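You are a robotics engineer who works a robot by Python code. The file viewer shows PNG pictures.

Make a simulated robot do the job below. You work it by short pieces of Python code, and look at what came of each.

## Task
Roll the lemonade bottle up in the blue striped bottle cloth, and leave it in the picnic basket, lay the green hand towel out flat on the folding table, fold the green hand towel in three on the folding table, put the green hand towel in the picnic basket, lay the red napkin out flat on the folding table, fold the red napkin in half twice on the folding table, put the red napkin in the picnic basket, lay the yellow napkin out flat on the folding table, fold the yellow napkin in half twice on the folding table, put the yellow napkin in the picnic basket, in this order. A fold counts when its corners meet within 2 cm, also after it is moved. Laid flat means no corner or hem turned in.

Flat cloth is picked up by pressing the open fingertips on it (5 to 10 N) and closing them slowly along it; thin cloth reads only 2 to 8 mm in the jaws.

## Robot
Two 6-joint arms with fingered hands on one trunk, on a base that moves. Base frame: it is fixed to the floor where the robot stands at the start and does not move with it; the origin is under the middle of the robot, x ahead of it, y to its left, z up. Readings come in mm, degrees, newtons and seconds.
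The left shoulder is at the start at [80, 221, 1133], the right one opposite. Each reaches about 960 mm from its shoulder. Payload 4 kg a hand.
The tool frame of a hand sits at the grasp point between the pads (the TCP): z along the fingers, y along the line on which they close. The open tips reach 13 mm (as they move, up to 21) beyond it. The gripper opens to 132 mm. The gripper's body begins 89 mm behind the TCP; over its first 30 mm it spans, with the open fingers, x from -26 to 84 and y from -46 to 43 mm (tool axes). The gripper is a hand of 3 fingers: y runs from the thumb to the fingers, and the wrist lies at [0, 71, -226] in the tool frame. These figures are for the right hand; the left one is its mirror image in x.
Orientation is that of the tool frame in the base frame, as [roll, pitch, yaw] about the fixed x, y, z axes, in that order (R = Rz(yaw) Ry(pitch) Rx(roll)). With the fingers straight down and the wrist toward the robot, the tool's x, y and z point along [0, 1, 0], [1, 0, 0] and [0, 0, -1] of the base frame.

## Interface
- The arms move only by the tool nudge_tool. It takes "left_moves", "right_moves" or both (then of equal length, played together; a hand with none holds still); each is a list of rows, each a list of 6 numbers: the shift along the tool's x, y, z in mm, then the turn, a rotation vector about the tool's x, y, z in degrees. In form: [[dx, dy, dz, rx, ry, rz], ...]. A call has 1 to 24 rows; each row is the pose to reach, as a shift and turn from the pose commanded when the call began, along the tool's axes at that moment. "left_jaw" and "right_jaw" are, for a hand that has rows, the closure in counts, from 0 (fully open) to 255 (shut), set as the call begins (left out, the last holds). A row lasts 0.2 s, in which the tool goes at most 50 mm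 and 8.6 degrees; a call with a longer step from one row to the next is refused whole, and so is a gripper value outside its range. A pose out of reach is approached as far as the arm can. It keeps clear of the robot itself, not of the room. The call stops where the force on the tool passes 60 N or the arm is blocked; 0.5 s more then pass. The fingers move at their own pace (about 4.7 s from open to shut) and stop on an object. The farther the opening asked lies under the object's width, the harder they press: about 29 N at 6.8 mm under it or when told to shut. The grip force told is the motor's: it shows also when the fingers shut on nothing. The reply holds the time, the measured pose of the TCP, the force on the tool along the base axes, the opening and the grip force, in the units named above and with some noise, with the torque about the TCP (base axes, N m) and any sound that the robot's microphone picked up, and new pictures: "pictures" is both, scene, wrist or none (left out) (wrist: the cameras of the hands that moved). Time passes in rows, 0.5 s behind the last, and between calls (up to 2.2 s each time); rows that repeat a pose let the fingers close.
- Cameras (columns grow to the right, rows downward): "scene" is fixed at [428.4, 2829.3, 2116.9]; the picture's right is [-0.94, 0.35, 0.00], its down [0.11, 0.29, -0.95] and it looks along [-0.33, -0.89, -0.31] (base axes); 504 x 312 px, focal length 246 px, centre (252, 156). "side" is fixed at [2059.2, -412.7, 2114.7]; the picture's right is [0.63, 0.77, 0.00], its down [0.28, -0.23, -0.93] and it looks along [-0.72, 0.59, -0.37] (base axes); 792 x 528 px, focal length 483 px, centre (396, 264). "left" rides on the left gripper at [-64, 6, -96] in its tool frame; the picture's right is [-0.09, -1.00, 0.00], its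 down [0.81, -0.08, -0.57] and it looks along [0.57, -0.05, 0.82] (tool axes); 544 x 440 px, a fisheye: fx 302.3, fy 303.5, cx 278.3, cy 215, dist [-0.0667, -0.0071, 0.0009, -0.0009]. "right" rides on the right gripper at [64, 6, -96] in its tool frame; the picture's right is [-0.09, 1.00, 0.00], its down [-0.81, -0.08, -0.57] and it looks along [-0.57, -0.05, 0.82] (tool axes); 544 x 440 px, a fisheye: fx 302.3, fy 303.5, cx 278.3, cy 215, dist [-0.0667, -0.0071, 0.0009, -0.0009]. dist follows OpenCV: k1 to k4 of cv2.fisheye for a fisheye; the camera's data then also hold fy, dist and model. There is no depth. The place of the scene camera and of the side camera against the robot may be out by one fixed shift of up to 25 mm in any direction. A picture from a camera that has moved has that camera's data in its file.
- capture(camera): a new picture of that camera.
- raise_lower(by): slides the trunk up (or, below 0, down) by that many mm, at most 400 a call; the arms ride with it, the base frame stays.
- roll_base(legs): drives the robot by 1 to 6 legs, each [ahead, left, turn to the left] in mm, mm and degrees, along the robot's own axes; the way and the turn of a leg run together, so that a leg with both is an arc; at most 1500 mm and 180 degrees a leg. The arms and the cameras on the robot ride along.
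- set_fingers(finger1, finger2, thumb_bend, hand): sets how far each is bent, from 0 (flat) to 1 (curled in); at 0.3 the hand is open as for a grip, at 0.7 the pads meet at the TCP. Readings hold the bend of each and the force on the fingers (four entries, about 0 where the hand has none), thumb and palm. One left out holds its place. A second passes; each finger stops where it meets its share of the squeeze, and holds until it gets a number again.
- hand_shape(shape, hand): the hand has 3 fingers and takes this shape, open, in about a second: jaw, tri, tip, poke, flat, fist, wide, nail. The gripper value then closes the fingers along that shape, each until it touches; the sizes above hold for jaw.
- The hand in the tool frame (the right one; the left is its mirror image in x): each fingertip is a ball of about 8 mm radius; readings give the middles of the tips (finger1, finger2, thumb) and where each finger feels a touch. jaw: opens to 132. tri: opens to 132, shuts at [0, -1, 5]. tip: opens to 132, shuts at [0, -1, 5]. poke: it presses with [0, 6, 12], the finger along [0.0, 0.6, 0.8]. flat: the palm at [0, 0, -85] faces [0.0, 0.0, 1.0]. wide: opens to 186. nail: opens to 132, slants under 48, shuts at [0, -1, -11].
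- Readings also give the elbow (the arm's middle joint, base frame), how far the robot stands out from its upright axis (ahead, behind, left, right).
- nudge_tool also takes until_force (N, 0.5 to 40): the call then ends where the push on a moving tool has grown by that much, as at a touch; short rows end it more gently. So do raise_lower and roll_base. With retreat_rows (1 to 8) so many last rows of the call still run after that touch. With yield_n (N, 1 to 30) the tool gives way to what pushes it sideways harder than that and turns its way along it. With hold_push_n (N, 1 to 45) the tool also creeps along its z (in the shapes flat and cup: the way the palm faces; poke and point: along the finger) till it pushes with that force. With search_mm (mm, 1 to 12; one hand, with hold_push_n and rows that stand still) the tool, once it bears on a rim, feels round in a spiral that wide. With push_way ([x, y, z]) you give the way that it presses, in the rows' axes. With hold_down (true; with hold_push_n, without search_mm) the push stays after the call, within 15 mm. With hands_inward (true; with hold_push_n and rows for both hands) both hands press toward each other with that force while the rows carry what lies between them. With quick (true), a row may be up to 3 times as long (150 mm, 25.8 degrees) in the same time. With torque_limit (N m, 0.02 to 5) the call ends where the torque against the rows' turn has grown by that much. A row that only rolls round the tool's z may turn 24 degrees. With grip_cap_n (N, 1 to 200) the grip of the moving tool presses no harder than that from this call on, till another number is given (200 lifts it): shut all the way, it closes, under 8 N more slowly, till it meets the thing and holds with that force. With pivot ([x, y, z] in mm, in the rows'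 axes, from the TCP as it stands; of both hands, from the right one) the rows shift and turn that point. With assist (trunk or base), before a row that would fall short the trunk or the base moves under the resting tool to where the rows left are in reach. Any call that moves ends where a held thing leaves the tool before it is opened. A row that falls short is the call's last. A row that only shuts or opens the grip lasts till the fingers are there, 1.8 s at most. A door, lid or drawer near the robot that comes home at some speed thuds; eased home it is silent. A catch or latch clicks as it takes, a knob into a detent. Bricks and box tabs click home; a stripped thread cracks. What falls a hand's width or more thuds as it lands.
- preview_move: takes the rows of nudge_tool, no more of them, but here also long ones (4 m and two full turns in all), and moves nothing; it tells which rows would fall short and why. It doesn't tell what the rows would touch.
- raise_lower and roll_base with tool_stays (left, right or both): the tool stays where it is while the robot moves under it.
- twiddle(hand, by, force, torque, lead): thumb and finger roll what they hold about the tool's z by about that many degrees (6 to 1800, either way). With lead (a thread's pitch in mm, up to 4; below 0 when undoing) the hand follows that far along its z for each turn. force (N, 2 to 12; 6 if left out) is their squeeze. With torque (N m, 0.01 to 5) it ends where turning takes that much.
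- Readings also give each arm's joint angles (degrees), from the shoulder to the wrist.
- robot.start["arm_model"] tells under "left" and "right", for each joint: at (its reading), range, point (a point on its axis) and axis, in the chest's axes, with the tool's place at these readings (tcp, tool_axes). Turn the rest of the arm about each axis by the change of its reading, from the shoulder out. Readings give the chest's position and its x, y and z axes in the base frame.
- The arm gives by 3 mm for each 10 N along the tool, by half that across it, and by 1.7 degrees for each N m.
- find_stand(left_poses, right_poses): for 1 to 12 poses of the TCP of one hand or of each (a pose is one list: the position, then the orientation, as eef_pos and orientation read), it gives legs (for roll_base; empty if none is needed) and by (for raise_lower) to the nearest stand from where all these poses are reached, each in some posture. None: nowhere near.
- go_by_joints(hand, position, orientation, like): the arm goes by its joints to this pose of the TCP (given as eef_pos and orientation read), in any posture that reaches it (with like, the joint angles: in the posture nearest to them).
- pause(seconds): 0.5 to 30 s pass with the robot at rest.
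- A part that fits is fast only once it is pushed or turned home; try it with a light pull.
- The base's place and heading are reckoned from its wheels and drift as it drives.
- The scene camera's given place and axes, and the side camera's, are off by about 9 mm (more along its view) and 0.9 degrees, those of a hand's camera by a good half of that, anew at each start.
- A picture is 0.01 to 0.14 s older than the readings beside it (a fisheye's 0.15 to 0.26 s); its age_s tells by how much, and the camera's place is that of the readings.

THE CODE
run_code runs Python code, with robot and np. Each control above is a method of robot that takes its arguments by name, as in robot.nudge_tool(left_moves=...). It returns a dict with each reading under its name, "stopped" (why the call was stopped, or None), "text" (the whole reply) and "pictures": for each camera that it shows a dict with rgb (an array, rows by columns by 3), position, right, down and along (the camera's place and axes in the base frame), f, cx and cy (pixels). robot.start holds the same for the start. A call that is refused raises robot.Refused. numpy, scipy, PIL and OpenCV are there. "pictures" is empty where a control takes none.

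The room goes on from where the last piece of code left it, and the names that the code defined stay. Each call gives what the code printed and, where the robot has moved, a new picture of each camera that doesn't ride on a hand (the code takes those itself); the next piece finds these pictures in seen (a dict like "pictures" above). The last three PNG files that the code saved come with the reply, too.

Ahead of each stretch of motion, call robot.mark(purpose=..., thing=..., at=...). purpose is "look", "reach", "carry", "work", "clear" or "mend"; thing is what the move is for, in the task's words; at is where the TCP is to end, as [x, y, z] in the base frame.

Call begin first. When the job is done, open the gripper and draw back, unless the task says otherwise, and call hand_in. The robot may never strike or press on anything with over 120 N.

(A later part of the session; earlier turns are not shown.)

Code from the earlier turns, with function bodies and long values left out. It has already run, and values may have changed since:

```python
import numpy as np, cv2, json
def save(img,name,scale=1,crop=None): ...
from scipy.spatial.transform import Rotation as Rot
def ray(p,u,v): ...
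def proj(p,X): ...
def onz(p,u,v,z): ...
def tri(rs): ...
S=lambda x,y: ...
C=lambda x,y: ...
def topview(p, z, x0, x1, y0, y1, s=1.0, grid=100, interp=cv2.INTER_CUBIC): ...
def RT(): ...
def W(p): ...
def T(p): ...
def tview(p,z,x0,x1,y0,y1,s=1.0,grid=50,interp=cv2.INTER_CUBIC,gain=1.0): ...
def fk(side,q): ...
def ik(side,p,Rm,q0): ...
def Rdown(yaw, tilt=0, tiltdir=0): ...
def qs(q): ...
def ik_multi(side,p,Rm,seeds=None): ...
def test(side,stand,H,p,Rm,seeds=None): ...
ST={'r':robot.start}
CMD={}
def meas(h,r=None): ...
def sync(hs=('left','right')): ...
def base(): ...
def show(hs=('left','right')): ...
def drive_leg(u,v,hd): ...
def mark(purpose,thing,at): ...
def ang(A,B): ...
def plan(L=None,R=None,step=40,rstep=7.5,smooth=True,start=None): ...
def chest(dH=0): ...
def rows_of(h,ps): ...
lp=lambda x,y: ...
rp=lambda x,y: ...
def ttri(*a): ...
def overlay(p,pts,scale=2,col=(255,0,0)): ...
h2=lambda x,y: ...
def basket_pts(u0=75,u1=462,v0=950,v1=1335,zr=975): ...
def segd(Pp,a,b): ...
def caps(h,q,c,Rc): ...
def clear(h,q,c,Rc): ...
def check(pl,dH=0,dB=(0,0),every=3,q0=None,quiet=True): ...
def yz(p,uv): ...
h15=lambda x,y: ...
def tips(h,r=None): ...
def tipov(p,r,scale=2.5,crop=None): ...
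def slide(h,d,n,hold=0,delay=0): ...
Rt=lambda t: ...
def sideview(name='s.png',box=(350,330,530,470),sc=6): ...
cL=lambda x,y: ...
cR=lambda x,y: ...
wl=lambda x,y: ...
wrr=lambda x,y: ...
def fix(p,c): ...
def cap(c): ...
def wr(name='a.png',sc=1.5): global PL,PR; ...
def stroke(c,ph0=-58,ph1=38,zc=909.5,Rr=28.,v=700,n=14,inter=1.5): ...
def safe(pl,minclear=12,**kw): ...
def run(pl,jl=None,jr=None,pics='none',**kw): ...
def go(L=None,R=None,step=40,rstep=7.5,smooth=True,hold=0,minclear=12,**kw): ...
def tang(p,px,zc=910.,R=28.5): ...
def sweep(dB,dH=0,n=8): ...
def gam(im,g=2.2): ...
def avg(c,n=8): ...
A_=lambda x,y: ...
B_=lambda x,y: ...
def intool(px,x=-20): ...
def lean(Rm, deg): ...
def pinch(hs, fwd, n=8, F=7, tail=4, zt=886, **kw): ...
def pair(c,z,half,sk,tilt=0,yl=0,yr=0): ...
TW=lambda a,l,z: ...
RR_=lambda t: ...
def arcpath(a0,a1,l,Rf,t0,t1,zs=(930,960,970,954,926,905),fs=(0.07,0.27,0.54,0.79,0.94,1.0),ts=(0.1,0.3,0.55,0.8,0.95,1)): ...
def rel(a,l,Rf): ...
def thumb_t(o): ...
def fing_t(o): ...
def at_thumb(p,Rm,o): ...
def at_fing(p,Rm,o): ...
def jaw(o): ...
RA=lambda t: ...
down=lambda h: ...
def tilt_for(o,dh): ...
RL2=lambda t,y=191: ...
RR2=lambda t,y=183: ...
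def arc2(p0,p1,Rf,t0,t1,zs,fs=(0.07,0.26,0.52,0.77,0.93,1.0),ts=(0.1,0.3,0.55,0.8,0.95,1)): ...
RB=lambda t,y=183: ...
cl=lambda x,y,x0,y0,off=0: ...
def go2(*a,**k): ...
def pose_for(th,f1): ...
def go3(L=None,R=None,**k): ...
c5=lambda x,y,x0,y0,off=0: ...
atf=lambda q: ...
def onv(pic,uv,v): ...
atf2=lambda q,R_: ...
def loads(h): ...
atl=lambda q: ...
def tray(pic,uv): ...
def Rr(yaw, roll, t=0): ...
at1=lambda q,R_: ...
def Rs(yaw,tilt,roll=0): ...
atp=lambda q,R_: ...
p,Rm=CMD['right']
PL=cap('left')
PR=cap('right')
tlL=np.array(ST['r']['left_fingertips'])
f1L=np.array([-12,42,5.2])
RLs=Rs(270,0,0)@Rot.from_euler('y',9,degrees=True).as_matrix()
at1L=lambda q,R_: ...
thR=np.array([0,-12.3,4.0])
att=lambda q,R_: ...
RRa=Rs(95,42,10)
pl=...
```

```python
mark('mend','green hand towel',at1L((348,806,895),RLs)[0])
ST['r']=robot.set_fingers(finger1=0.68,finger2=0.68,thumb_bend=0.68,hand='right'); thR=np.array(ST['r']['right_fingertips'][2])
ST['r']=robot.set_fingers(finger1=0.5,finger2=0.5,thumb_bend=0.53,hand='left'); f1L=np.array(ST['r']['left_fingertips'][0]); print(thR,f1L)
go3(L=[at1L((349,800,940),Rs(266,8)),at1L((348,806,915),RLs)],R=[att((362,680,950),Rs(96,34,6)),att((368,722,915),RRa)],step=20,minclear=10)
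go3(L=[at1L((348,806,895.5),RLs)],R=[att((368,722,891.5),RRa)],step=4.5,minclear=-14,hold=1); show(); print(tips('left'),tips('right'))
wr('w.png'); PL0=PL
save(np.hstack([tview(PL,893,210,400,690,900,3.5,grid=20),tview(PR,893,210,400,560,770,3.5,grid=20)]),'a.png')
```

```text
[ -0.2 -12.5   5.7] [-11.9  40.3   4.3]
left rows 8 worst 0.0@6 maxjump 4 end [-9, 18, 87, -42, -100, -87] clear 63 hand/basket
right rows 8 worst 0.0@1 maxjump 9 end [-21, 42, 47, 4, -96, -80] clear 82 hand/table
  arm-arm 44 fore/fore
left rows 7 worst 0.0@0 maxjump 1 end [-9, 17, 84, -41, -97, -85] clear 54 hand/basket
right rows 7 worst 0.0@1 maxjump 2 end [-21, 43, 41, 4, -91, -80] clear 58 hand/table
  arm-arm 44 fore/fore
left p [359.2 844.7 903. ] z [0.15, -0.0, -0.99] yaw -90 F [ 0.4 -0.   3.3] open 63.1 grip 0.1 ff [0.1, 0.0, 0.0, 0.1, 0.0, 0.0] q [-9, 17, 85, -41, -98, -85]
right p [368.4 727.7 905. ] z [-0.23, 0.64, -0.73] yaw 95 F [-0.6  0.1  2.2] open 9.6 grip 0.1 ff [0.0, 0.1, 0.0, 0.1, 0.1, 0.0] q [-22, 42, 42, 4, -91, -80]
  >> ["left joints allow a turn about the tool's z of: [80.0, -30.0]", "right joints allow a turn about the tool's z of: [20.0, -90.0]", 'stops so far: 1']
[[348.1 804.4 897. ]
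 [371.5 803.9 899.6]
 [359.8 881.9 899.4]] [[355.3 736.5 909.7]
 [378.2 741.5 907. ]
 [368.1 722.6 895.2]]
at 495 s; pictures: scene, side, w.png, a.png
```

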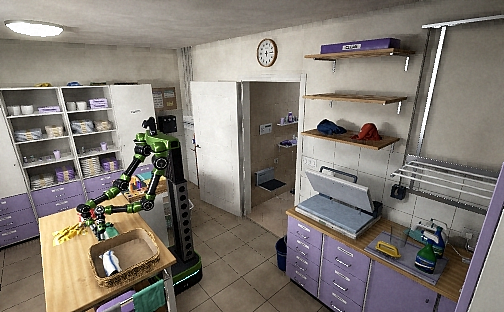

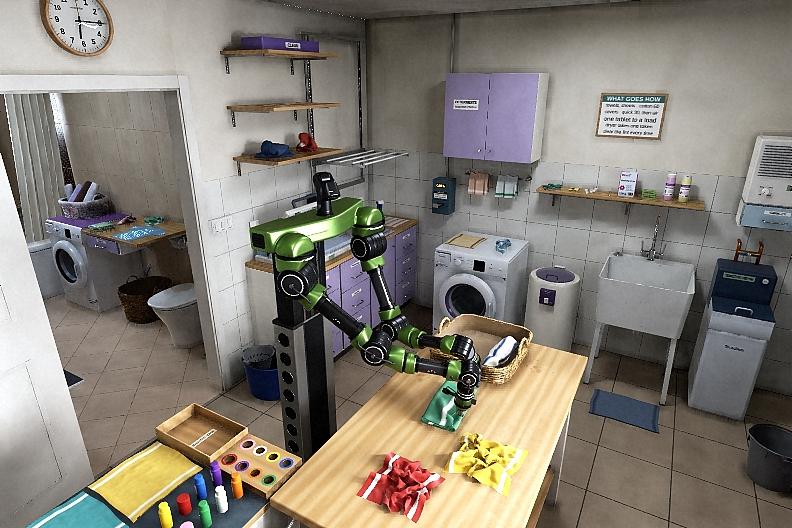

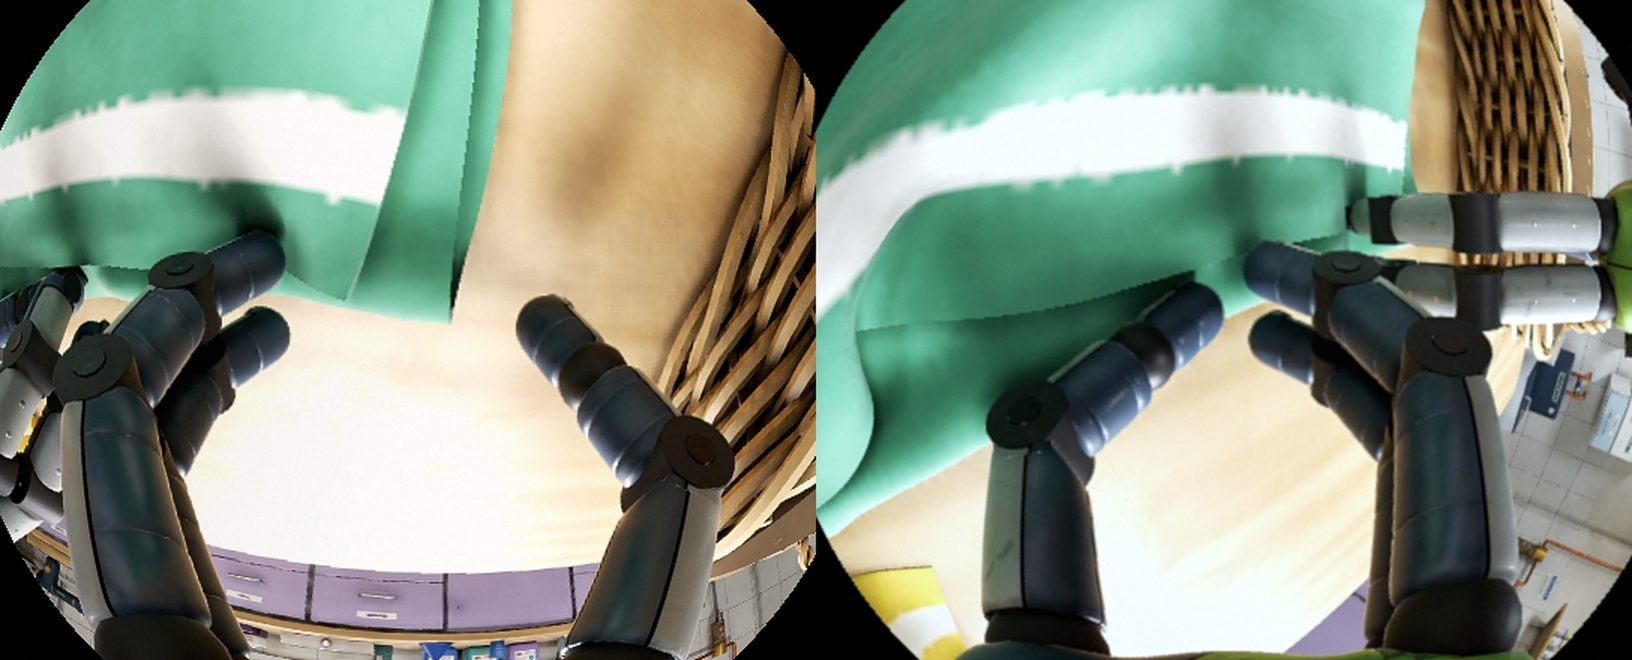

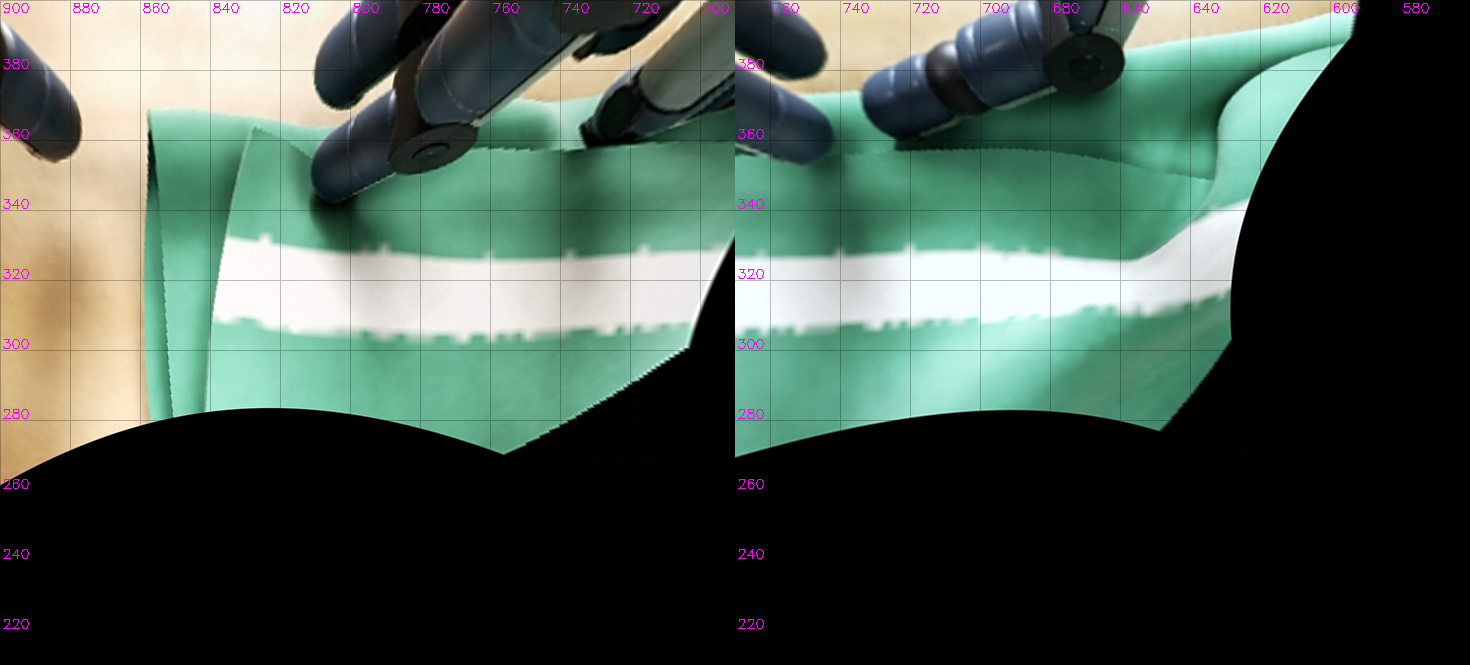

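```python
go3(L=[at1L((348,806,896.3),RLs)],R=[att((367,722,887.5),RRa)],step=4.5,minclear=-14); show(); print(tips('left'),tips('right'))
ST['r']=robot.set_fingers(finger1=0.66,finger2=0.5,thumb_bend=0.53,hand='left'); show(); print(tips('left'))
wr('w.png')
save(np.hstack([tview(PL,893,210,400,690,900,3.5,grid=20),tview(PR,893,210,400,560,770,3.5,grid=20)]),'a.png')
```

```text
left rows 1 worst 0.0@0 maxjump 1 end [-9, 17, 84, -41, -97, -85] clear 54 hand/basket
right rows 1 worst 0.0@0 maxjump 2 end [-21, 43, 40, 4, -90, -80] clear 54 hand/table
  arm-arm 44 fore/fore
left p [359.  844.7 903.1] z [0.15, -0.0, -0.99] yaw -90 F [0.7 0.2 3.3] open 63.1 grip 0.0 ff [0.0, 0.0, 0.1, 0.1, 0.1, 0.1] q [-9, 17, 85, -41, -98, -85]
right p [368.1 727.  901.6] z [-0.23, 0.64, -0.73] yaw 95 F [-0.6 -1.1  5.4] open 8.0 grip 0.1 ff [0.0, 0.0, 0.1, 0.1, 0.1, 0.0] q [-22, 42, 42, 4, -91, -80]
  >> ["left joints allow a turn about the tool's z of: [80.0, -30.0]", "right joints allow a turn about the tool's z of: [10.0, -90.0]", 'stops so far: 1']
[[347.8 804.4 897.1]
 [371.3 803.9 899.8]
 [359.6 881.9 899.4]] [[355.  735.8 906.3]
 [377.9 740.7 903.6]
 [367.8 723.  894.3]]
left p [359.  843.6 903.9] z [0.15, -0.01, -0.99] yaw -90 F [-0.4 -3.9  5.1] open 44.3 grip 0.1 ff [0.0, 0.0, 0.1, 0.0, 0.0, 0.0] q [-9, 17, 85, -41, -98, -86]
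right p [367.6 728.  901.4] z [-0.23, 0.64, -0.73] yaw 95 F [-0.   1.1  4. ] open 7.6 grip 0.0 ff [0.0, 0.1, 0.0, 0.0, 0.0, 0.1] q [-22, 42, 42, 4, -90, -80]
  >> ['stops so far: 1']
[[347.9 821.9 895.2]
 [371.4 802.8 900.8]
 [359.6 880.8 900.1]]
at 497 s; pictures: scene, side, w.png, a.png
```

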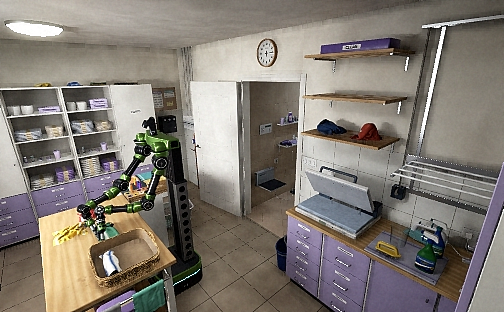

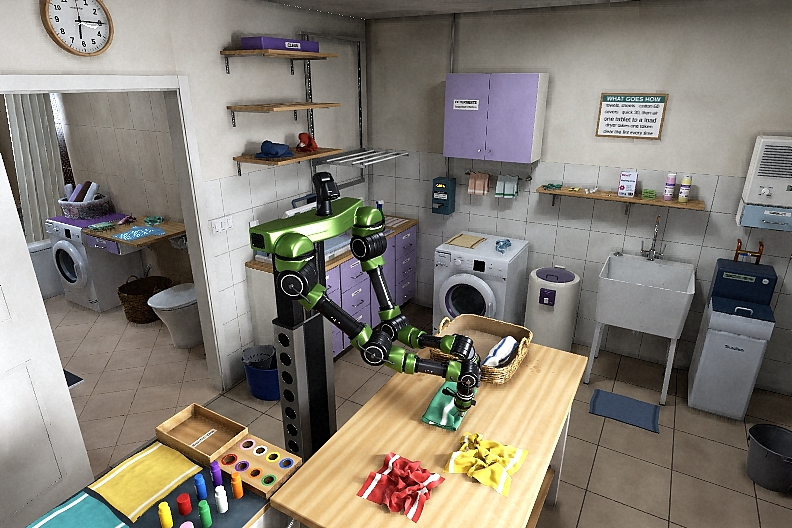

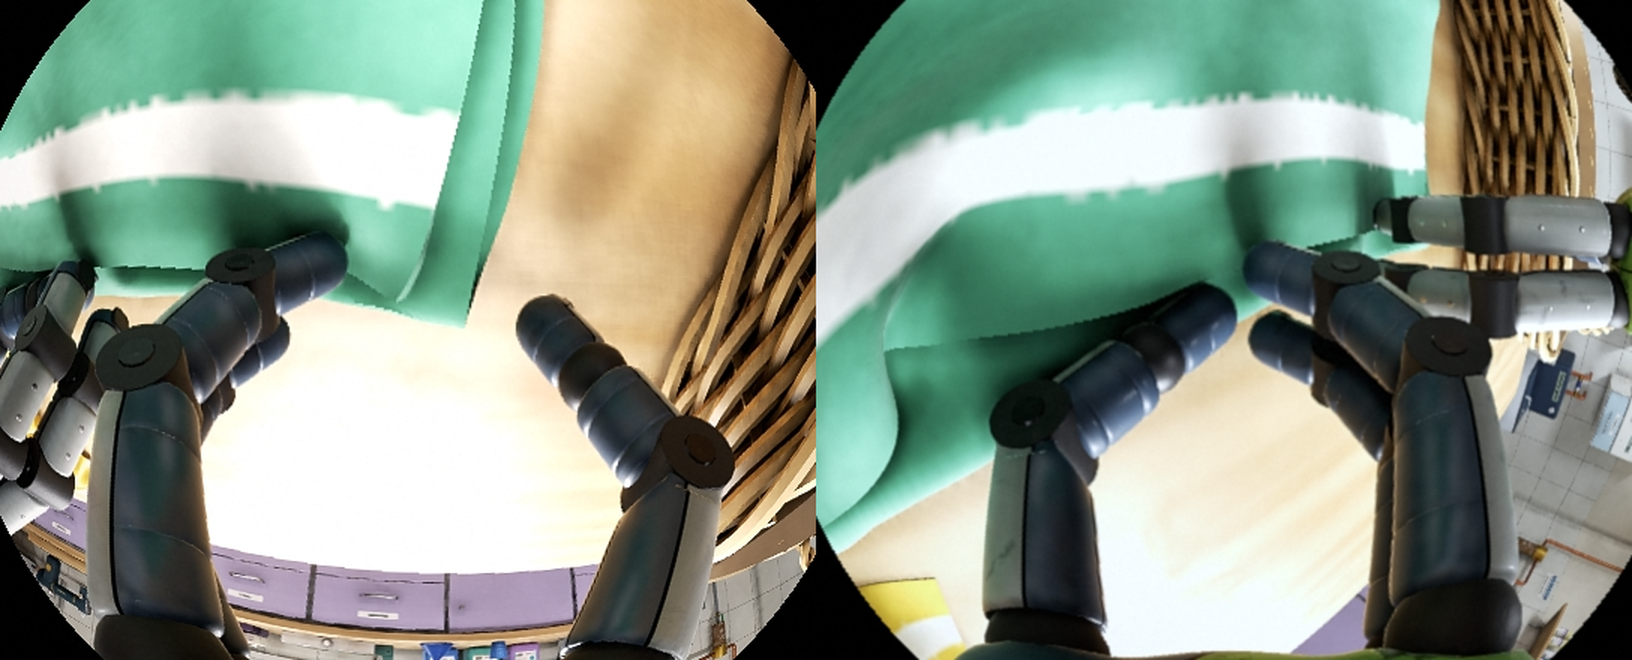

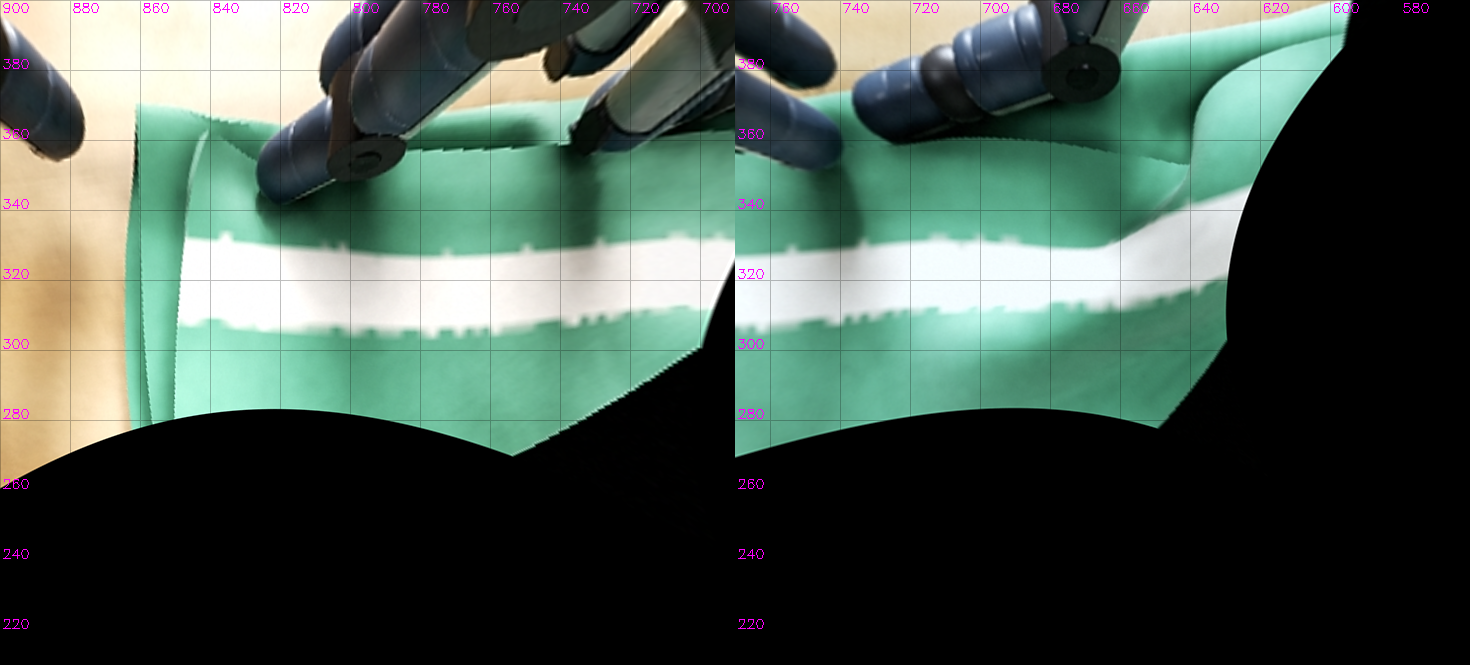

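```python
p,Rm=CMD['left']; pr,Rr_=CMD['right']
go3(L=[(p+[0,2,1.5],Rm),(p+[0.5,13,1.5],Rm)],R=[att((367,721,888),Rs(95,45,18))]*2,step=3,rstep=4,minclear=-14); show(); print(tips('left'),tips('right'))
wr('w.png')
save(np.hstack([tview(PL,893,210,400,690,900,3.5,grid=20),tview(PR,893,210,400,560,770,3.5,grid=20)]),'a.png')
```

```text
left rows 6 worst 0.0@0 maxjump 1 end [-7, 17, 85, -41, -97, -87] clear 43 hand/basket
right rows 6 worst 6.9@2 maxjump 17 end [-20, 57, 12, 7, -80, -88] clear 51 hand/table
  arm-arm 52 fore/fore
Traceback (most recent call last):
  File "code199", line 3, in <module>
    go3(L=[(p+[0,2,1.5],Rm),(p+[0.5,13,1.5],Rm)],R=[att((367,721,888),Rs(95,45,18))]*2,step=3,rstep=4,minclear=-14); show(); print(tips('left'),tips('right'))
    ~~~^^^^^^^^^^^^^^^^^^^^^^^^^^^^^^^^^^^^^^^^^^^^^^^^^^^^^^^^^^^^^^^^^^^^^^^^^^^^^^^^^^^^^^^^^^^^^^^^^^^^^^^^^^^^
  File "code107", line 5, in go3
    try: return go(L,R,**k)
                ~~^^^^^^^^^
  File "code32", line 33, in go
    return run(safe(pl,minclear),**kw)
               ~~~~^^^^^^^^^^^^^
  File "code32", line 11, in safe
    if float(w[w.index('worst')+1].split('@')[0])>2.5 or float(w[w.index('clear')+1])<minclear or float(w[w.index('maxjump')+1])>28: raise RuntimeError('plan not ok')
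                                                                                                                                     ^^^^^^^^^^^^^^^^^^^^^^^^^^^^^^^^^
RuntimeError: plan not ok
at 497 s; pictures: none, as the robot has not moved
```

```python
ST['r']=robot.set_fingers(finger1=0.6,finger2=0.6,thumb_bend=0.68,hand='right')
p,Rm=CMD['left']
go3(L=[(p+[0,2,1.5],Rm),(p+[0.5,13,1.5],Rm)],step=3,rstep=4,minclear=-14); show(); print(tips('left'),tips('right'))
wr('w.png')
save(np.hstack([tview(PL,893,210,400,690,900,3.5,grid=20),tview(PR,893,210,400,560,770,3.5,grid=20)]),'a.png')
```

```text
left rows 5 worst 0.0@0 maxjump 1 end [-7, 17, 85, -41, -97, -87] clear 43 hand/basket
  arm-arm 45 fore/fore
left p [359.3 857.5 904.7] z [0.15, -0.0, -0.99] yaw -90 F [-0.5 -3.2  2.7] open 41.2 grip 0.0 ff [0.0, 0.0, 0.1, 0.0, 0.0, 0.1] q [-7, 17, 85, -41, -97, -87]
right p [367.6 728.  901.4] z [-0.23, 0.64, -0.73] yaw 95 F [0.4 0.9 4.1] open 19.3 grip 0.0 ff [0.1, 0.1, 0.0, 0.1, 0.0, 0.0] q [-22, 42, 42, 4, -91, -80]
  >> ["left joints allow a turn about the tool's z of: [80.0, -30.0]", 'stops so far: 1']
[[348.7 839.6 897.3]
 [371.7 816.7 901.3]
 [359.9 894.7 901.1]] [[354.  746.5 915.6]
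 [377.1 750.5 912.2]
 [368.  723.5 894.4]]
at 499 s; pictures: scene, side, w.png, a.png
```

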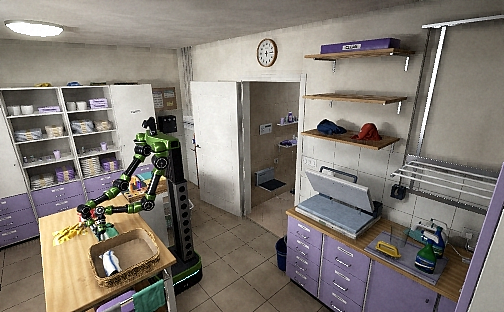

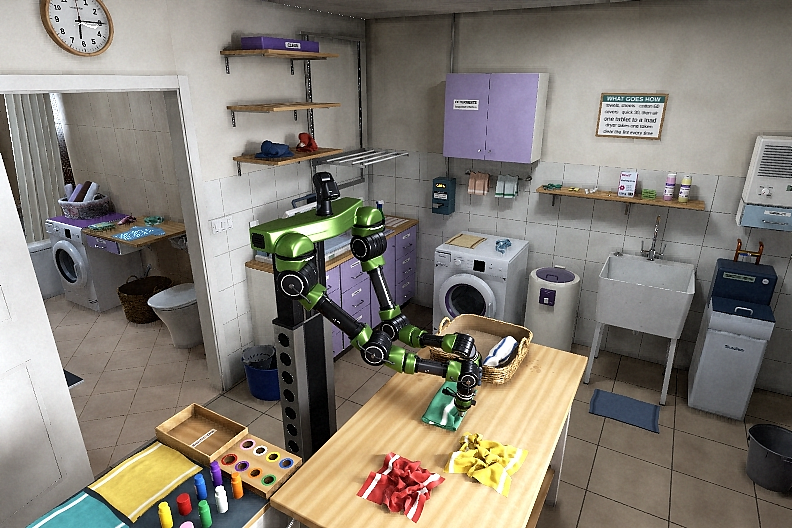

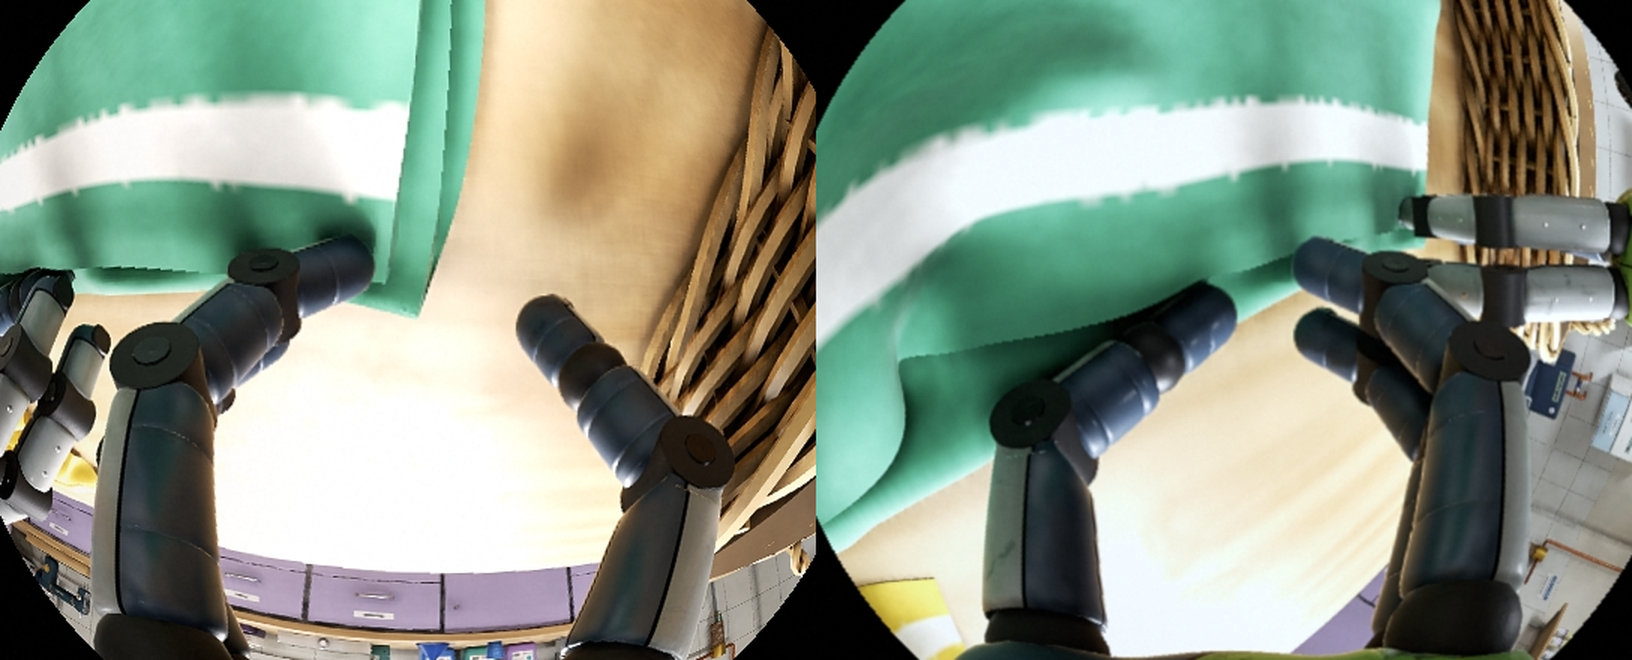

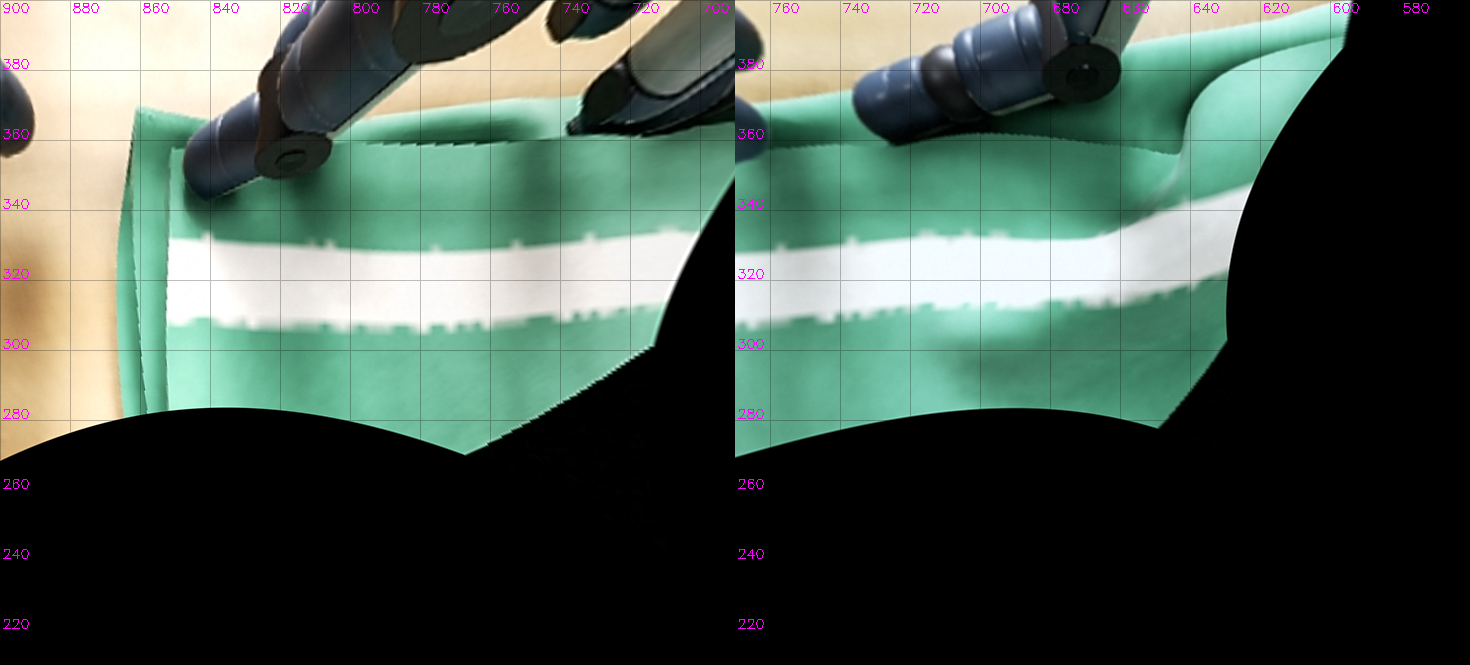

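```python
p,Rm=CMD['left']; pr,Rr_=CMD['right']
f1L=np.array(ST['r']['left_fingertips'][0]); print(f1L)
mark('mend','green hand towel',at1L((347,828,897),RLs)[0])
go3(L=[(p+[0,0,14],Rm),at1L((347,814,914),RLs),at1L((347,812,896.8),RLs)],R=[(pr+[0,0,18],Rr_),att((375.5,690,914),RRa),att((375.5,689,888),RRa)],step=[6,14,4.5],minclear=-14,hold=1); show(); print(tips('left'),tips('right'))
wr('w.png')
save(np.hstack([tview(PL,893,210,400,690,900,3.5,grid=20),tview(PR,893,210,400,560,770,3.5,grid=20)]),'a.png')
```

```text
[-11.6  17.9   5.7]
left rows 13 worst 0.0@11 maxjump 2 end [-11, 18, 84, -41, -99, -84] clear 46 hand/basket
right rows 13 worst 0.0@11 maxjump 2 end [-18, 42, 42, 3, -91, -83] clear 55 hand/table
  arm-arm 56 fore/fore
left p [357.5 828.  905.1] z [0.15, -0.0, -0.99] yaw -90 F [ 0.2 -0.1  2.1] open 37.4 grip 0.1 ff [0.1, 0.1, 0.0, 0.0, 0.0, 0.0] q [-11, 18, 85, -42, -99, -84]
right p [376.1 694.4 902.3] z [-0.23, 0.64, -0.73] yaw 95 F [-0.7 -0.9  5. ] open 20.4 grip 0.0 ff [0.1, 0.1, 0.1, 0.1, 0.0, 0.0] q [-18, 41, 44, 3, -92, -83]
  >> ["left joints allow a turn about the tool's z of: [80.0, -30.0]", "right joints allow a turn about the tool's z of: [20.0, -90.0]", 'stops so far: 1']
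[[346.5 813.7 898.3]
 [369.8 787.2 901.7]
 [358.1 865.2 901.6]] [[362.4 712.9 916.5]
 [385.5 716.9 913.1]
 [376.  689.7 894.1]]
at 502 s; pictures: scene, side, w.png, a.png
```

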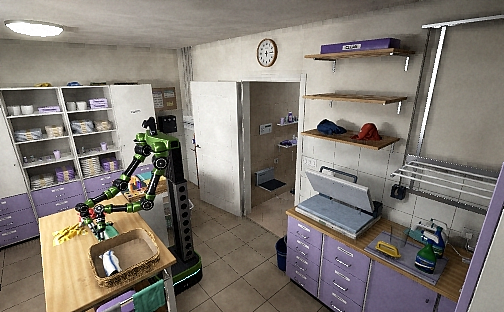

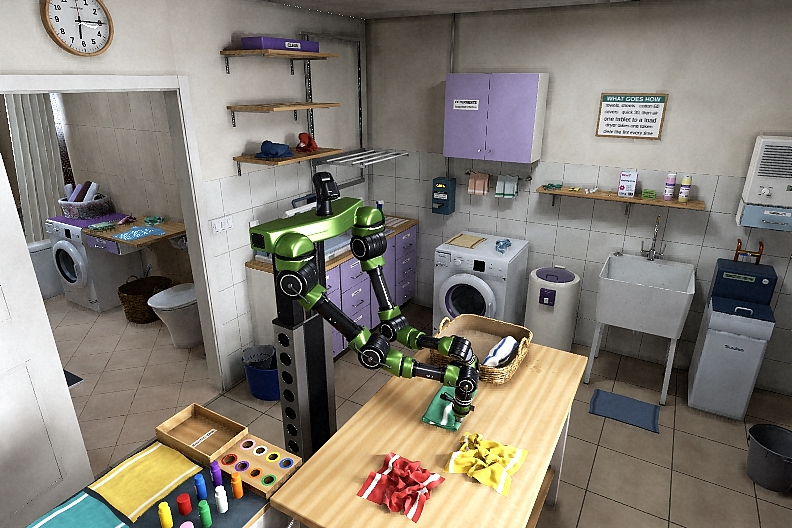

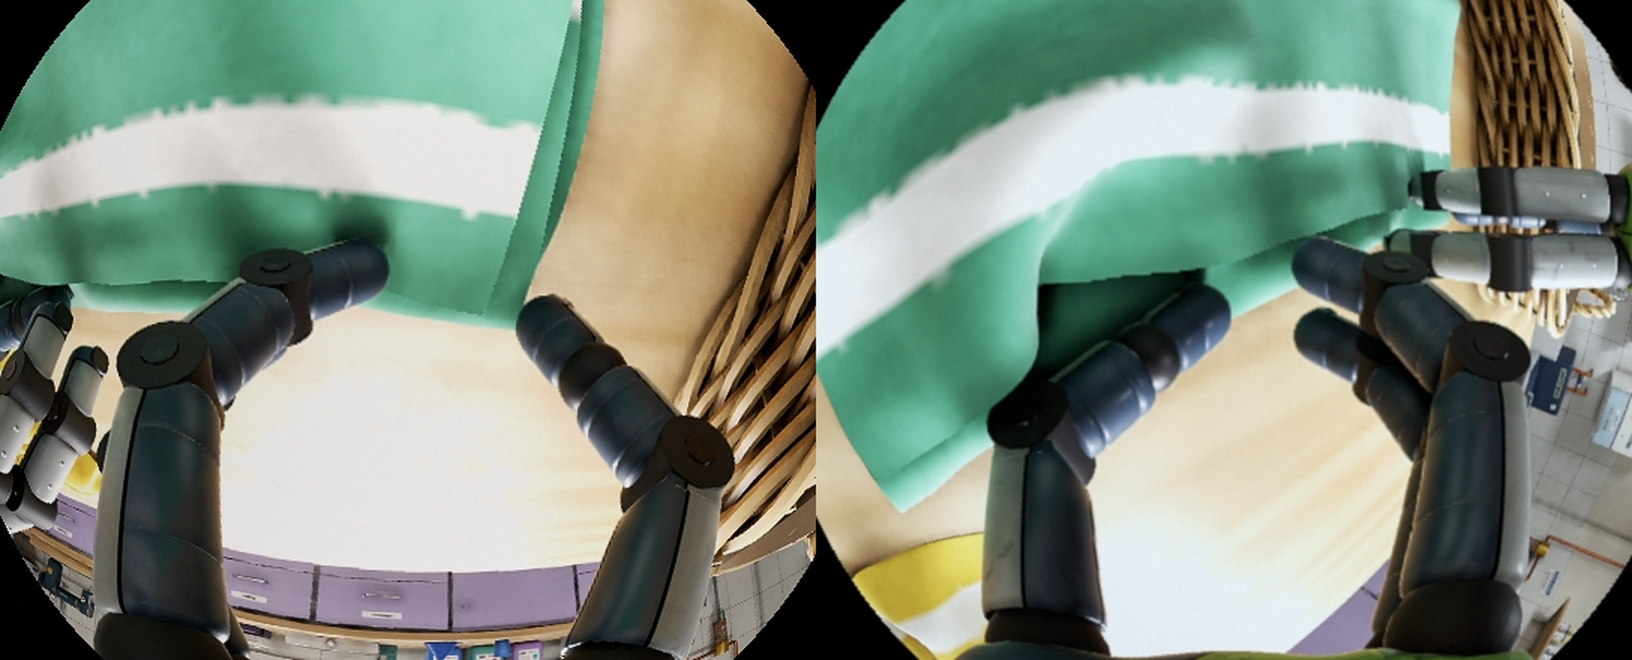

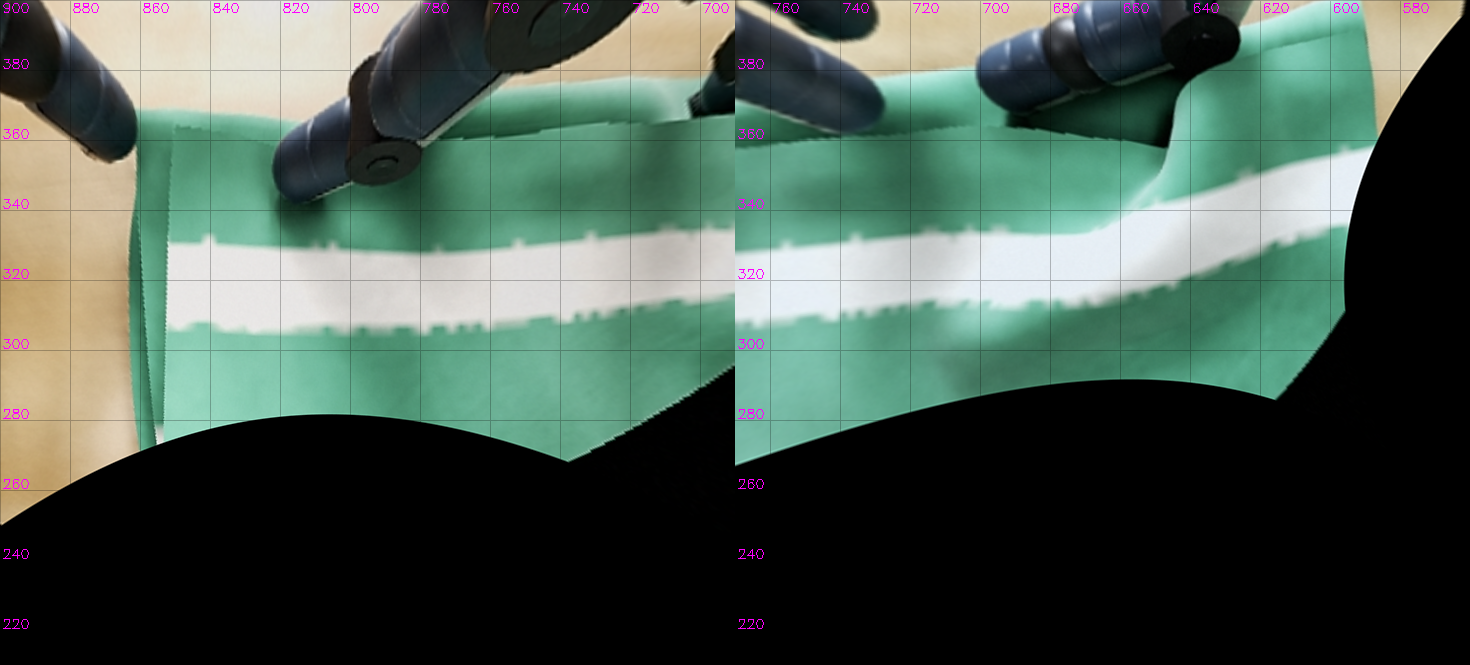

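```python
p,Rm=CMD['left']
go3(L=[(p+[0,0,12],Rm),(p+[0,30,14],Rm)],step=[6,15],minclear=-14)
ST['r']=robot.set_fingers(finger1=0.45,finger2=0.45,thumb_bend=0.62,hand='left'); f1L=np.array(ST['r']['left_fingertips'][0]); print(f1L)
go3(L=[at1L((346.5,810,897),RLs)],step=4.5,minclear=-14,hold=1); show(['left']); print(tips('left'))
ST['r']=robot.set_fingers(finger1=0.58,finger2=0.45,thumb_bend=0.62,hand='left'); show(); print(tips('left'))
wr('w.png')
save(np.hstack([tview(PL,893,210,400,690,900,3.5,grid=20),tview(PR,893,210,410,560,770,3.5,grid=20)[:665]]),'a.png')
```

```text
left rows 5 worst 0.0@1 maxjump 2 end [-7, 17, 87, -41, -98, -88] clear 50 hand/basket
  arm-arm 60 fore/fore
STOPPED stopped in row 4 (left hand): the held thing left the tool; the commanded pose is now the measured one
left p [357.8 833.3 917. ] z [0.15, -0.0, -0.99] yaw -90 F [-0.2 -0.5  0.7] open 37.7 grip 0.2 ff [0.1, 0.0, 0.0, 0.1, 0.1, 0.0] q [-10, 18, 87, -42, -100, -86]
right p [376.5 695.  903.4] z [-0.23, 0.64, -0.73] yaw 95 F [-0.2 -0.2  3. ] open 20.8 grip 0.1 ff [0.0, 0.1, 0.0, 0.0, 0.0, 0.1] q [-18, 41, 44, 3, -92, -83]
  >> ["left joints allow a turn about the tool's z of: [80.0, -20.0]", 'stops so far: 1', 'stopped in row 4 (left hand): the held thing left the tool; the commanded pose is now the measured one']
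left rows 2 worst 0.0@0 maxjump 2 end [-7, 17, 87, -41, -98, -88] clear 50 hand/basket
  arm-arm 76 fore/fore
[-11.3  46.7   6.2]
left rows 5 worst 0.0@0 maxjump 1 end [-8, 17, 85, -41, -97, -87] clear 46 hand/basket
  arm-arm 85 fore/fore
left p [356.5 856.7 905.8] z [0.15, -0.0, -0.99] yaw -90 F [0.4 0.2 1.7] open 57.2 grip 0.1 ff [0.0, 0.0, 0.0, 0.0, 0.0, 0.0] q [-8, 17, 86, -41, -97, -87]
  >> ["left joints allow a turn about the tool's z of: [80.0, -30.0]", 'stops so far: 1']
[[345.6 807.4 899.2]
 [368.9 807.2 903. ]
 [357.6 879.1 901.7]]
left p [355.9 856.3 905.3] z [0.15, -0.0, -0.99] yaw -90 F [ 0.1 -1.3  2.1] open 41.0 grip 0.0 ff [0.0, 0.0, 0.0, 0.0, 0.0, 0.0] q [-8, 16, 86, -41, -97, -87]
right p [376.4 694.9 903.5] z [-0.23, 0.64, -0.73] yaw 95 F [-0.   0.4  3.1] open 20.9 grip 0.0 ff [0.1, 0.1, 0.1, 0.0, 0.0, 0.0] q [-18, 41, 44, 3, -92, -83]
  >> ['stops so far: 1']
[[345.5 824.  897.5]
 [368.3 806.8 902.6]
 [357.  878.7 901.2]]
at 508 s; pictures: scene, side, w.png, a.png
```

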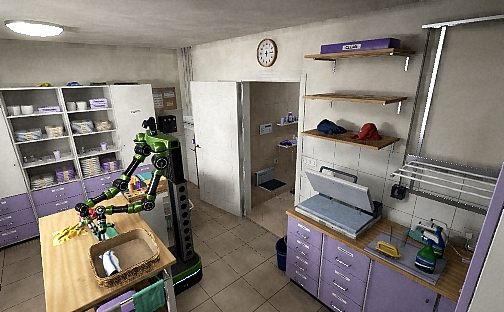

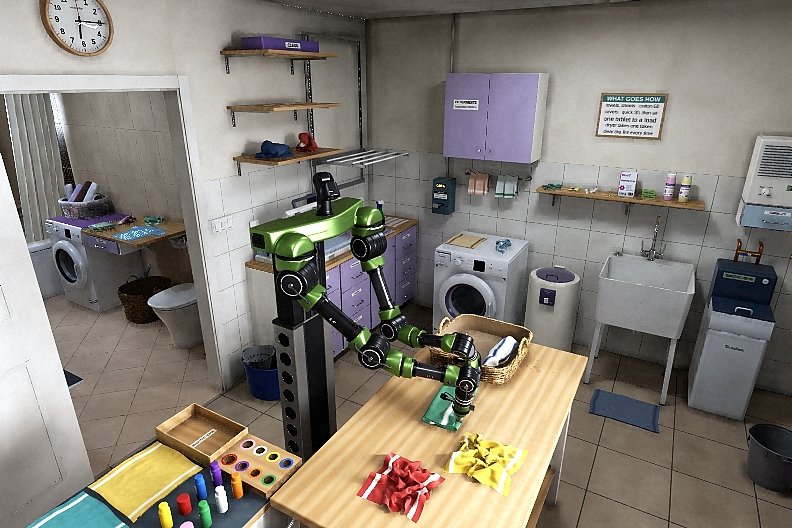

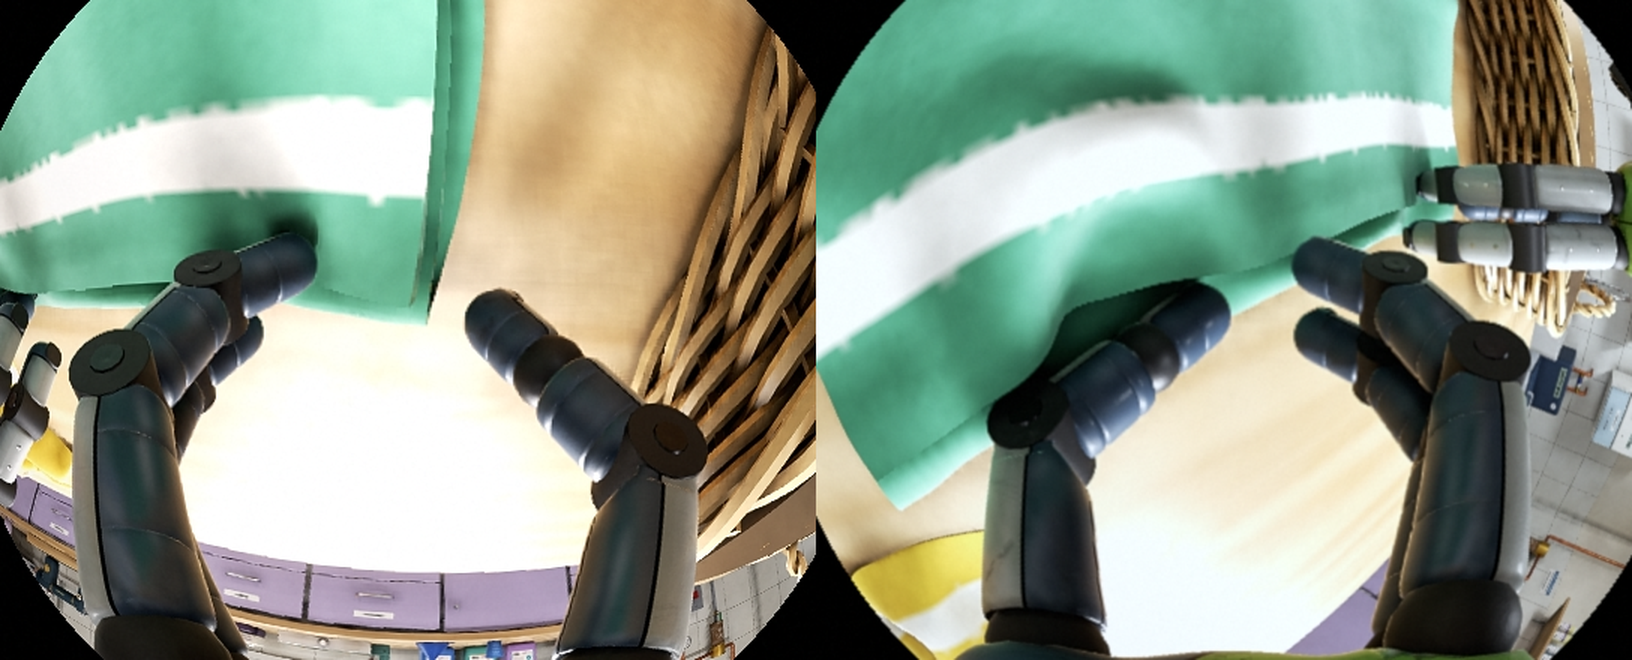

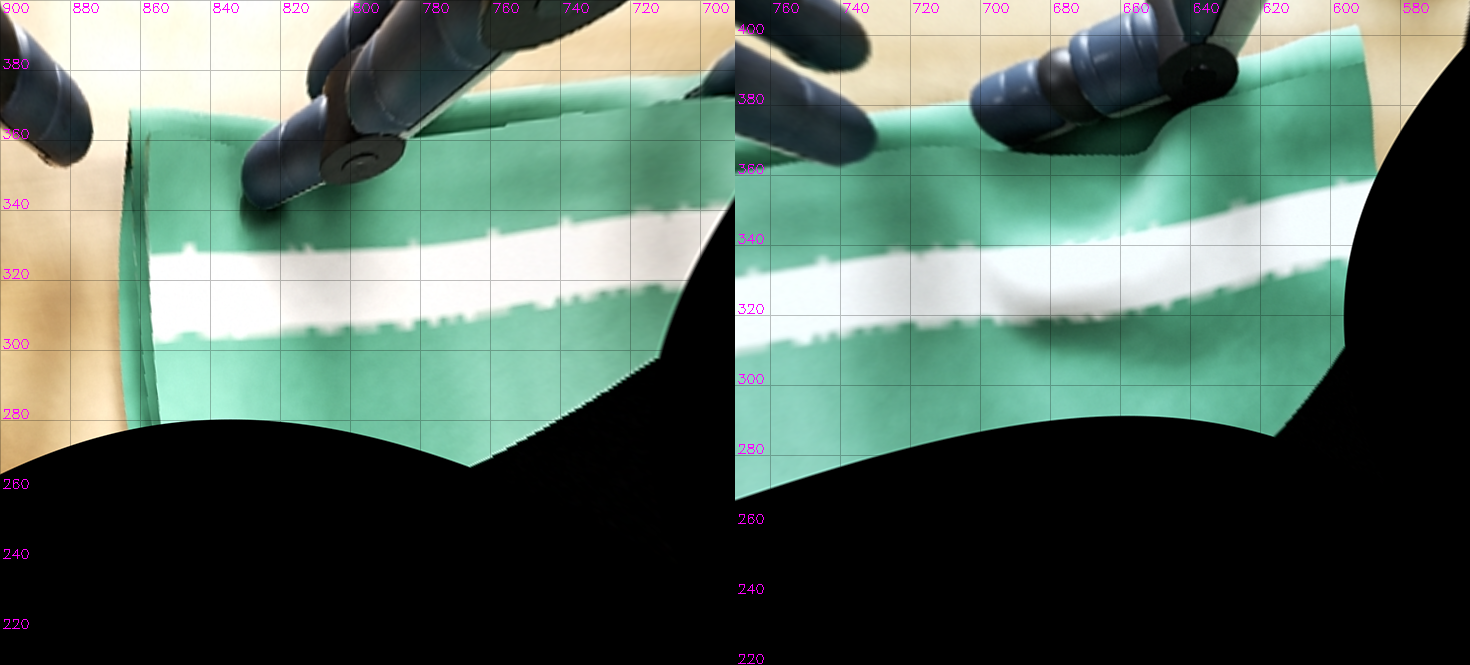

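```python
import inspect
show(['left','right'])
print(ST['r']['text'])
```

```text
left p [355.9 856.3 905.3] z [0.15, -0.0, -0.99] yaw -90 F [ 0.1 -1.3  2.1] open 41.0 grip 0.0 ff [0.0, 0.0, 0.0, 0.0, 0.0, 0.0] q [-8, 16, 86, -41, -97, -87]
right p [376.4 694.9 903.5] z [-0.23, 0.64, -0.73] yaw 95 F [-0.   0.4  3.1] open 20.9 grip 0.0 ff [0.1, 0.1, 0.1, 0.0, 0.0, 0.0] q [-18, 41, 44, 3, -92, -83]
  >> ['stops so far: 1']
clock: 507.9
left_eef_pos: [946.9, 934.8, 905.3]
left_orientation: [179.9, -8.9, 20.6]
left_contact_force: [0.6, -1.2, 2.1]
left_mean force: [0.4, -0.55, 1.72]
left_moment: [-0.08, 0.02, 0.05]
left_opening: 41.0
left_gripper_force: 0.0
left_shape: fingers
left_bend: [0.55, 0.45, 0.62]
left_finger forces: [0.0, 0.0, 0.0, 0.0, 0.0, 0.0]
left_fingertips: [[-11.5, 32.3, 6.1], [11.8, 49.5, 4.7], [0.4, -22.4, 4.2]]
left_joint angles: [-7.6, 16.5, 0.0, 86.1, -41.1, -97.4, -86.8]
left_elbow: [603.0, 777.0, 1092.0]
right_eef_pos: [1022.8, 790.9, 903.5]
right_orientation: [137.6, -7.3, -147.8]
right_contact_force: [-0.2, 0.4, 3.1]
right_mean force: [-0.33, 0.37, 3.02]
right_moment: [-0.08, 0.06, 0.09]
right_opening: 20.9
right_gripper_force: 0.0
right_shape: fingers
right_bend: [0.6, 0.6, 0.69]
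right_finger forces: [0.1, 0.1, 0.1, 0.0, 0.0, 0.0]
right_fingertips: [[11.4, 24.1, 4.6], [-12.3, 23.3, 4.4], [0.1, -10.7, 3.5]]
right_joint angles: [-18.4, 41.3, 0.0, 44.0, 3.3, -92.1, -82.8]
right_elbow: [835.0, 506.0, 1184.0]
trunk travel left (down, up): [-693.0, 147.0]
robot x, y, heading: [465.8, 507.7, 21.1]
stands out: [720.0, 290.0, 300.0, 310.0]
chest position: [471.6, 510.9, 1440.7]
chest axes: [[0.9345, 0.3559, -0.0027], [-0.3559, 0.9345, -0.0002], [0.0024, 0.0012, 1.0]]
stops so far: 1
at 508 s; pictures: none, as the robot has not moved
```

```python
pL,RL=CMD['left']; pR,RR=CMD['right']
print(pL,pR)
mark('clear','green hand towel',[pR[0],pR[1],990])
L=[(pL+[0,0,8],RL),(pL+[0,0,20],RL),(pL+[0,0,85],RL)]
R=[(pR+[0,0,8],RR),(pR+[0,0,20],RR),(pR+[0,0,85],RR)]
go3(L,R,step=[8,12,35],minclear=-14)
show()
wr('a.png')
sideview('s.png')
```

```text
[356.7 856.7 904.9] [375.8 694.6 900.6]
left rows 4 worst 0.0@0 maxjump 5 end [-8, 20, 96, -43, -107, -96] clear 50 hand/basket
right rows 4 worst 0.0@2 maxjump 7 end [-18, 40, 59, 3, -107, -82] clear 62 hand/table
  arm-arm 87 fore/fore
left p [356.2 856.5 989.7] z [0.15, -0.0, -0.99] yaw -90 F [-0.1 -0.1  0.6] open 38.8 grip 0.0 ff [0.0, 0.0, 0.0, 0.1, 0.1, 0.0] q [-8, 19, 96, -43, -107, -96]
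right p [376.3 695.1 987.1] z [-0.23, 0.64, -0.73] yaw 95 F [ 0.2 -0.1 -1.2] open 23.3 grip 0.1 ff [0.0, 0.0, 0.1, 0.0, 0.0, 0.0] q [-18, 40, 61, 3, -107, -82]
  >> ["left joints allow a turn about the tool's z of: [80.0, -10.0]", "right joints allow a turn about the tool's z of: [20.0, -90.0]", 'stops so far: 1']
at 509 s; pictures: scene, side, a.png, s.png
```

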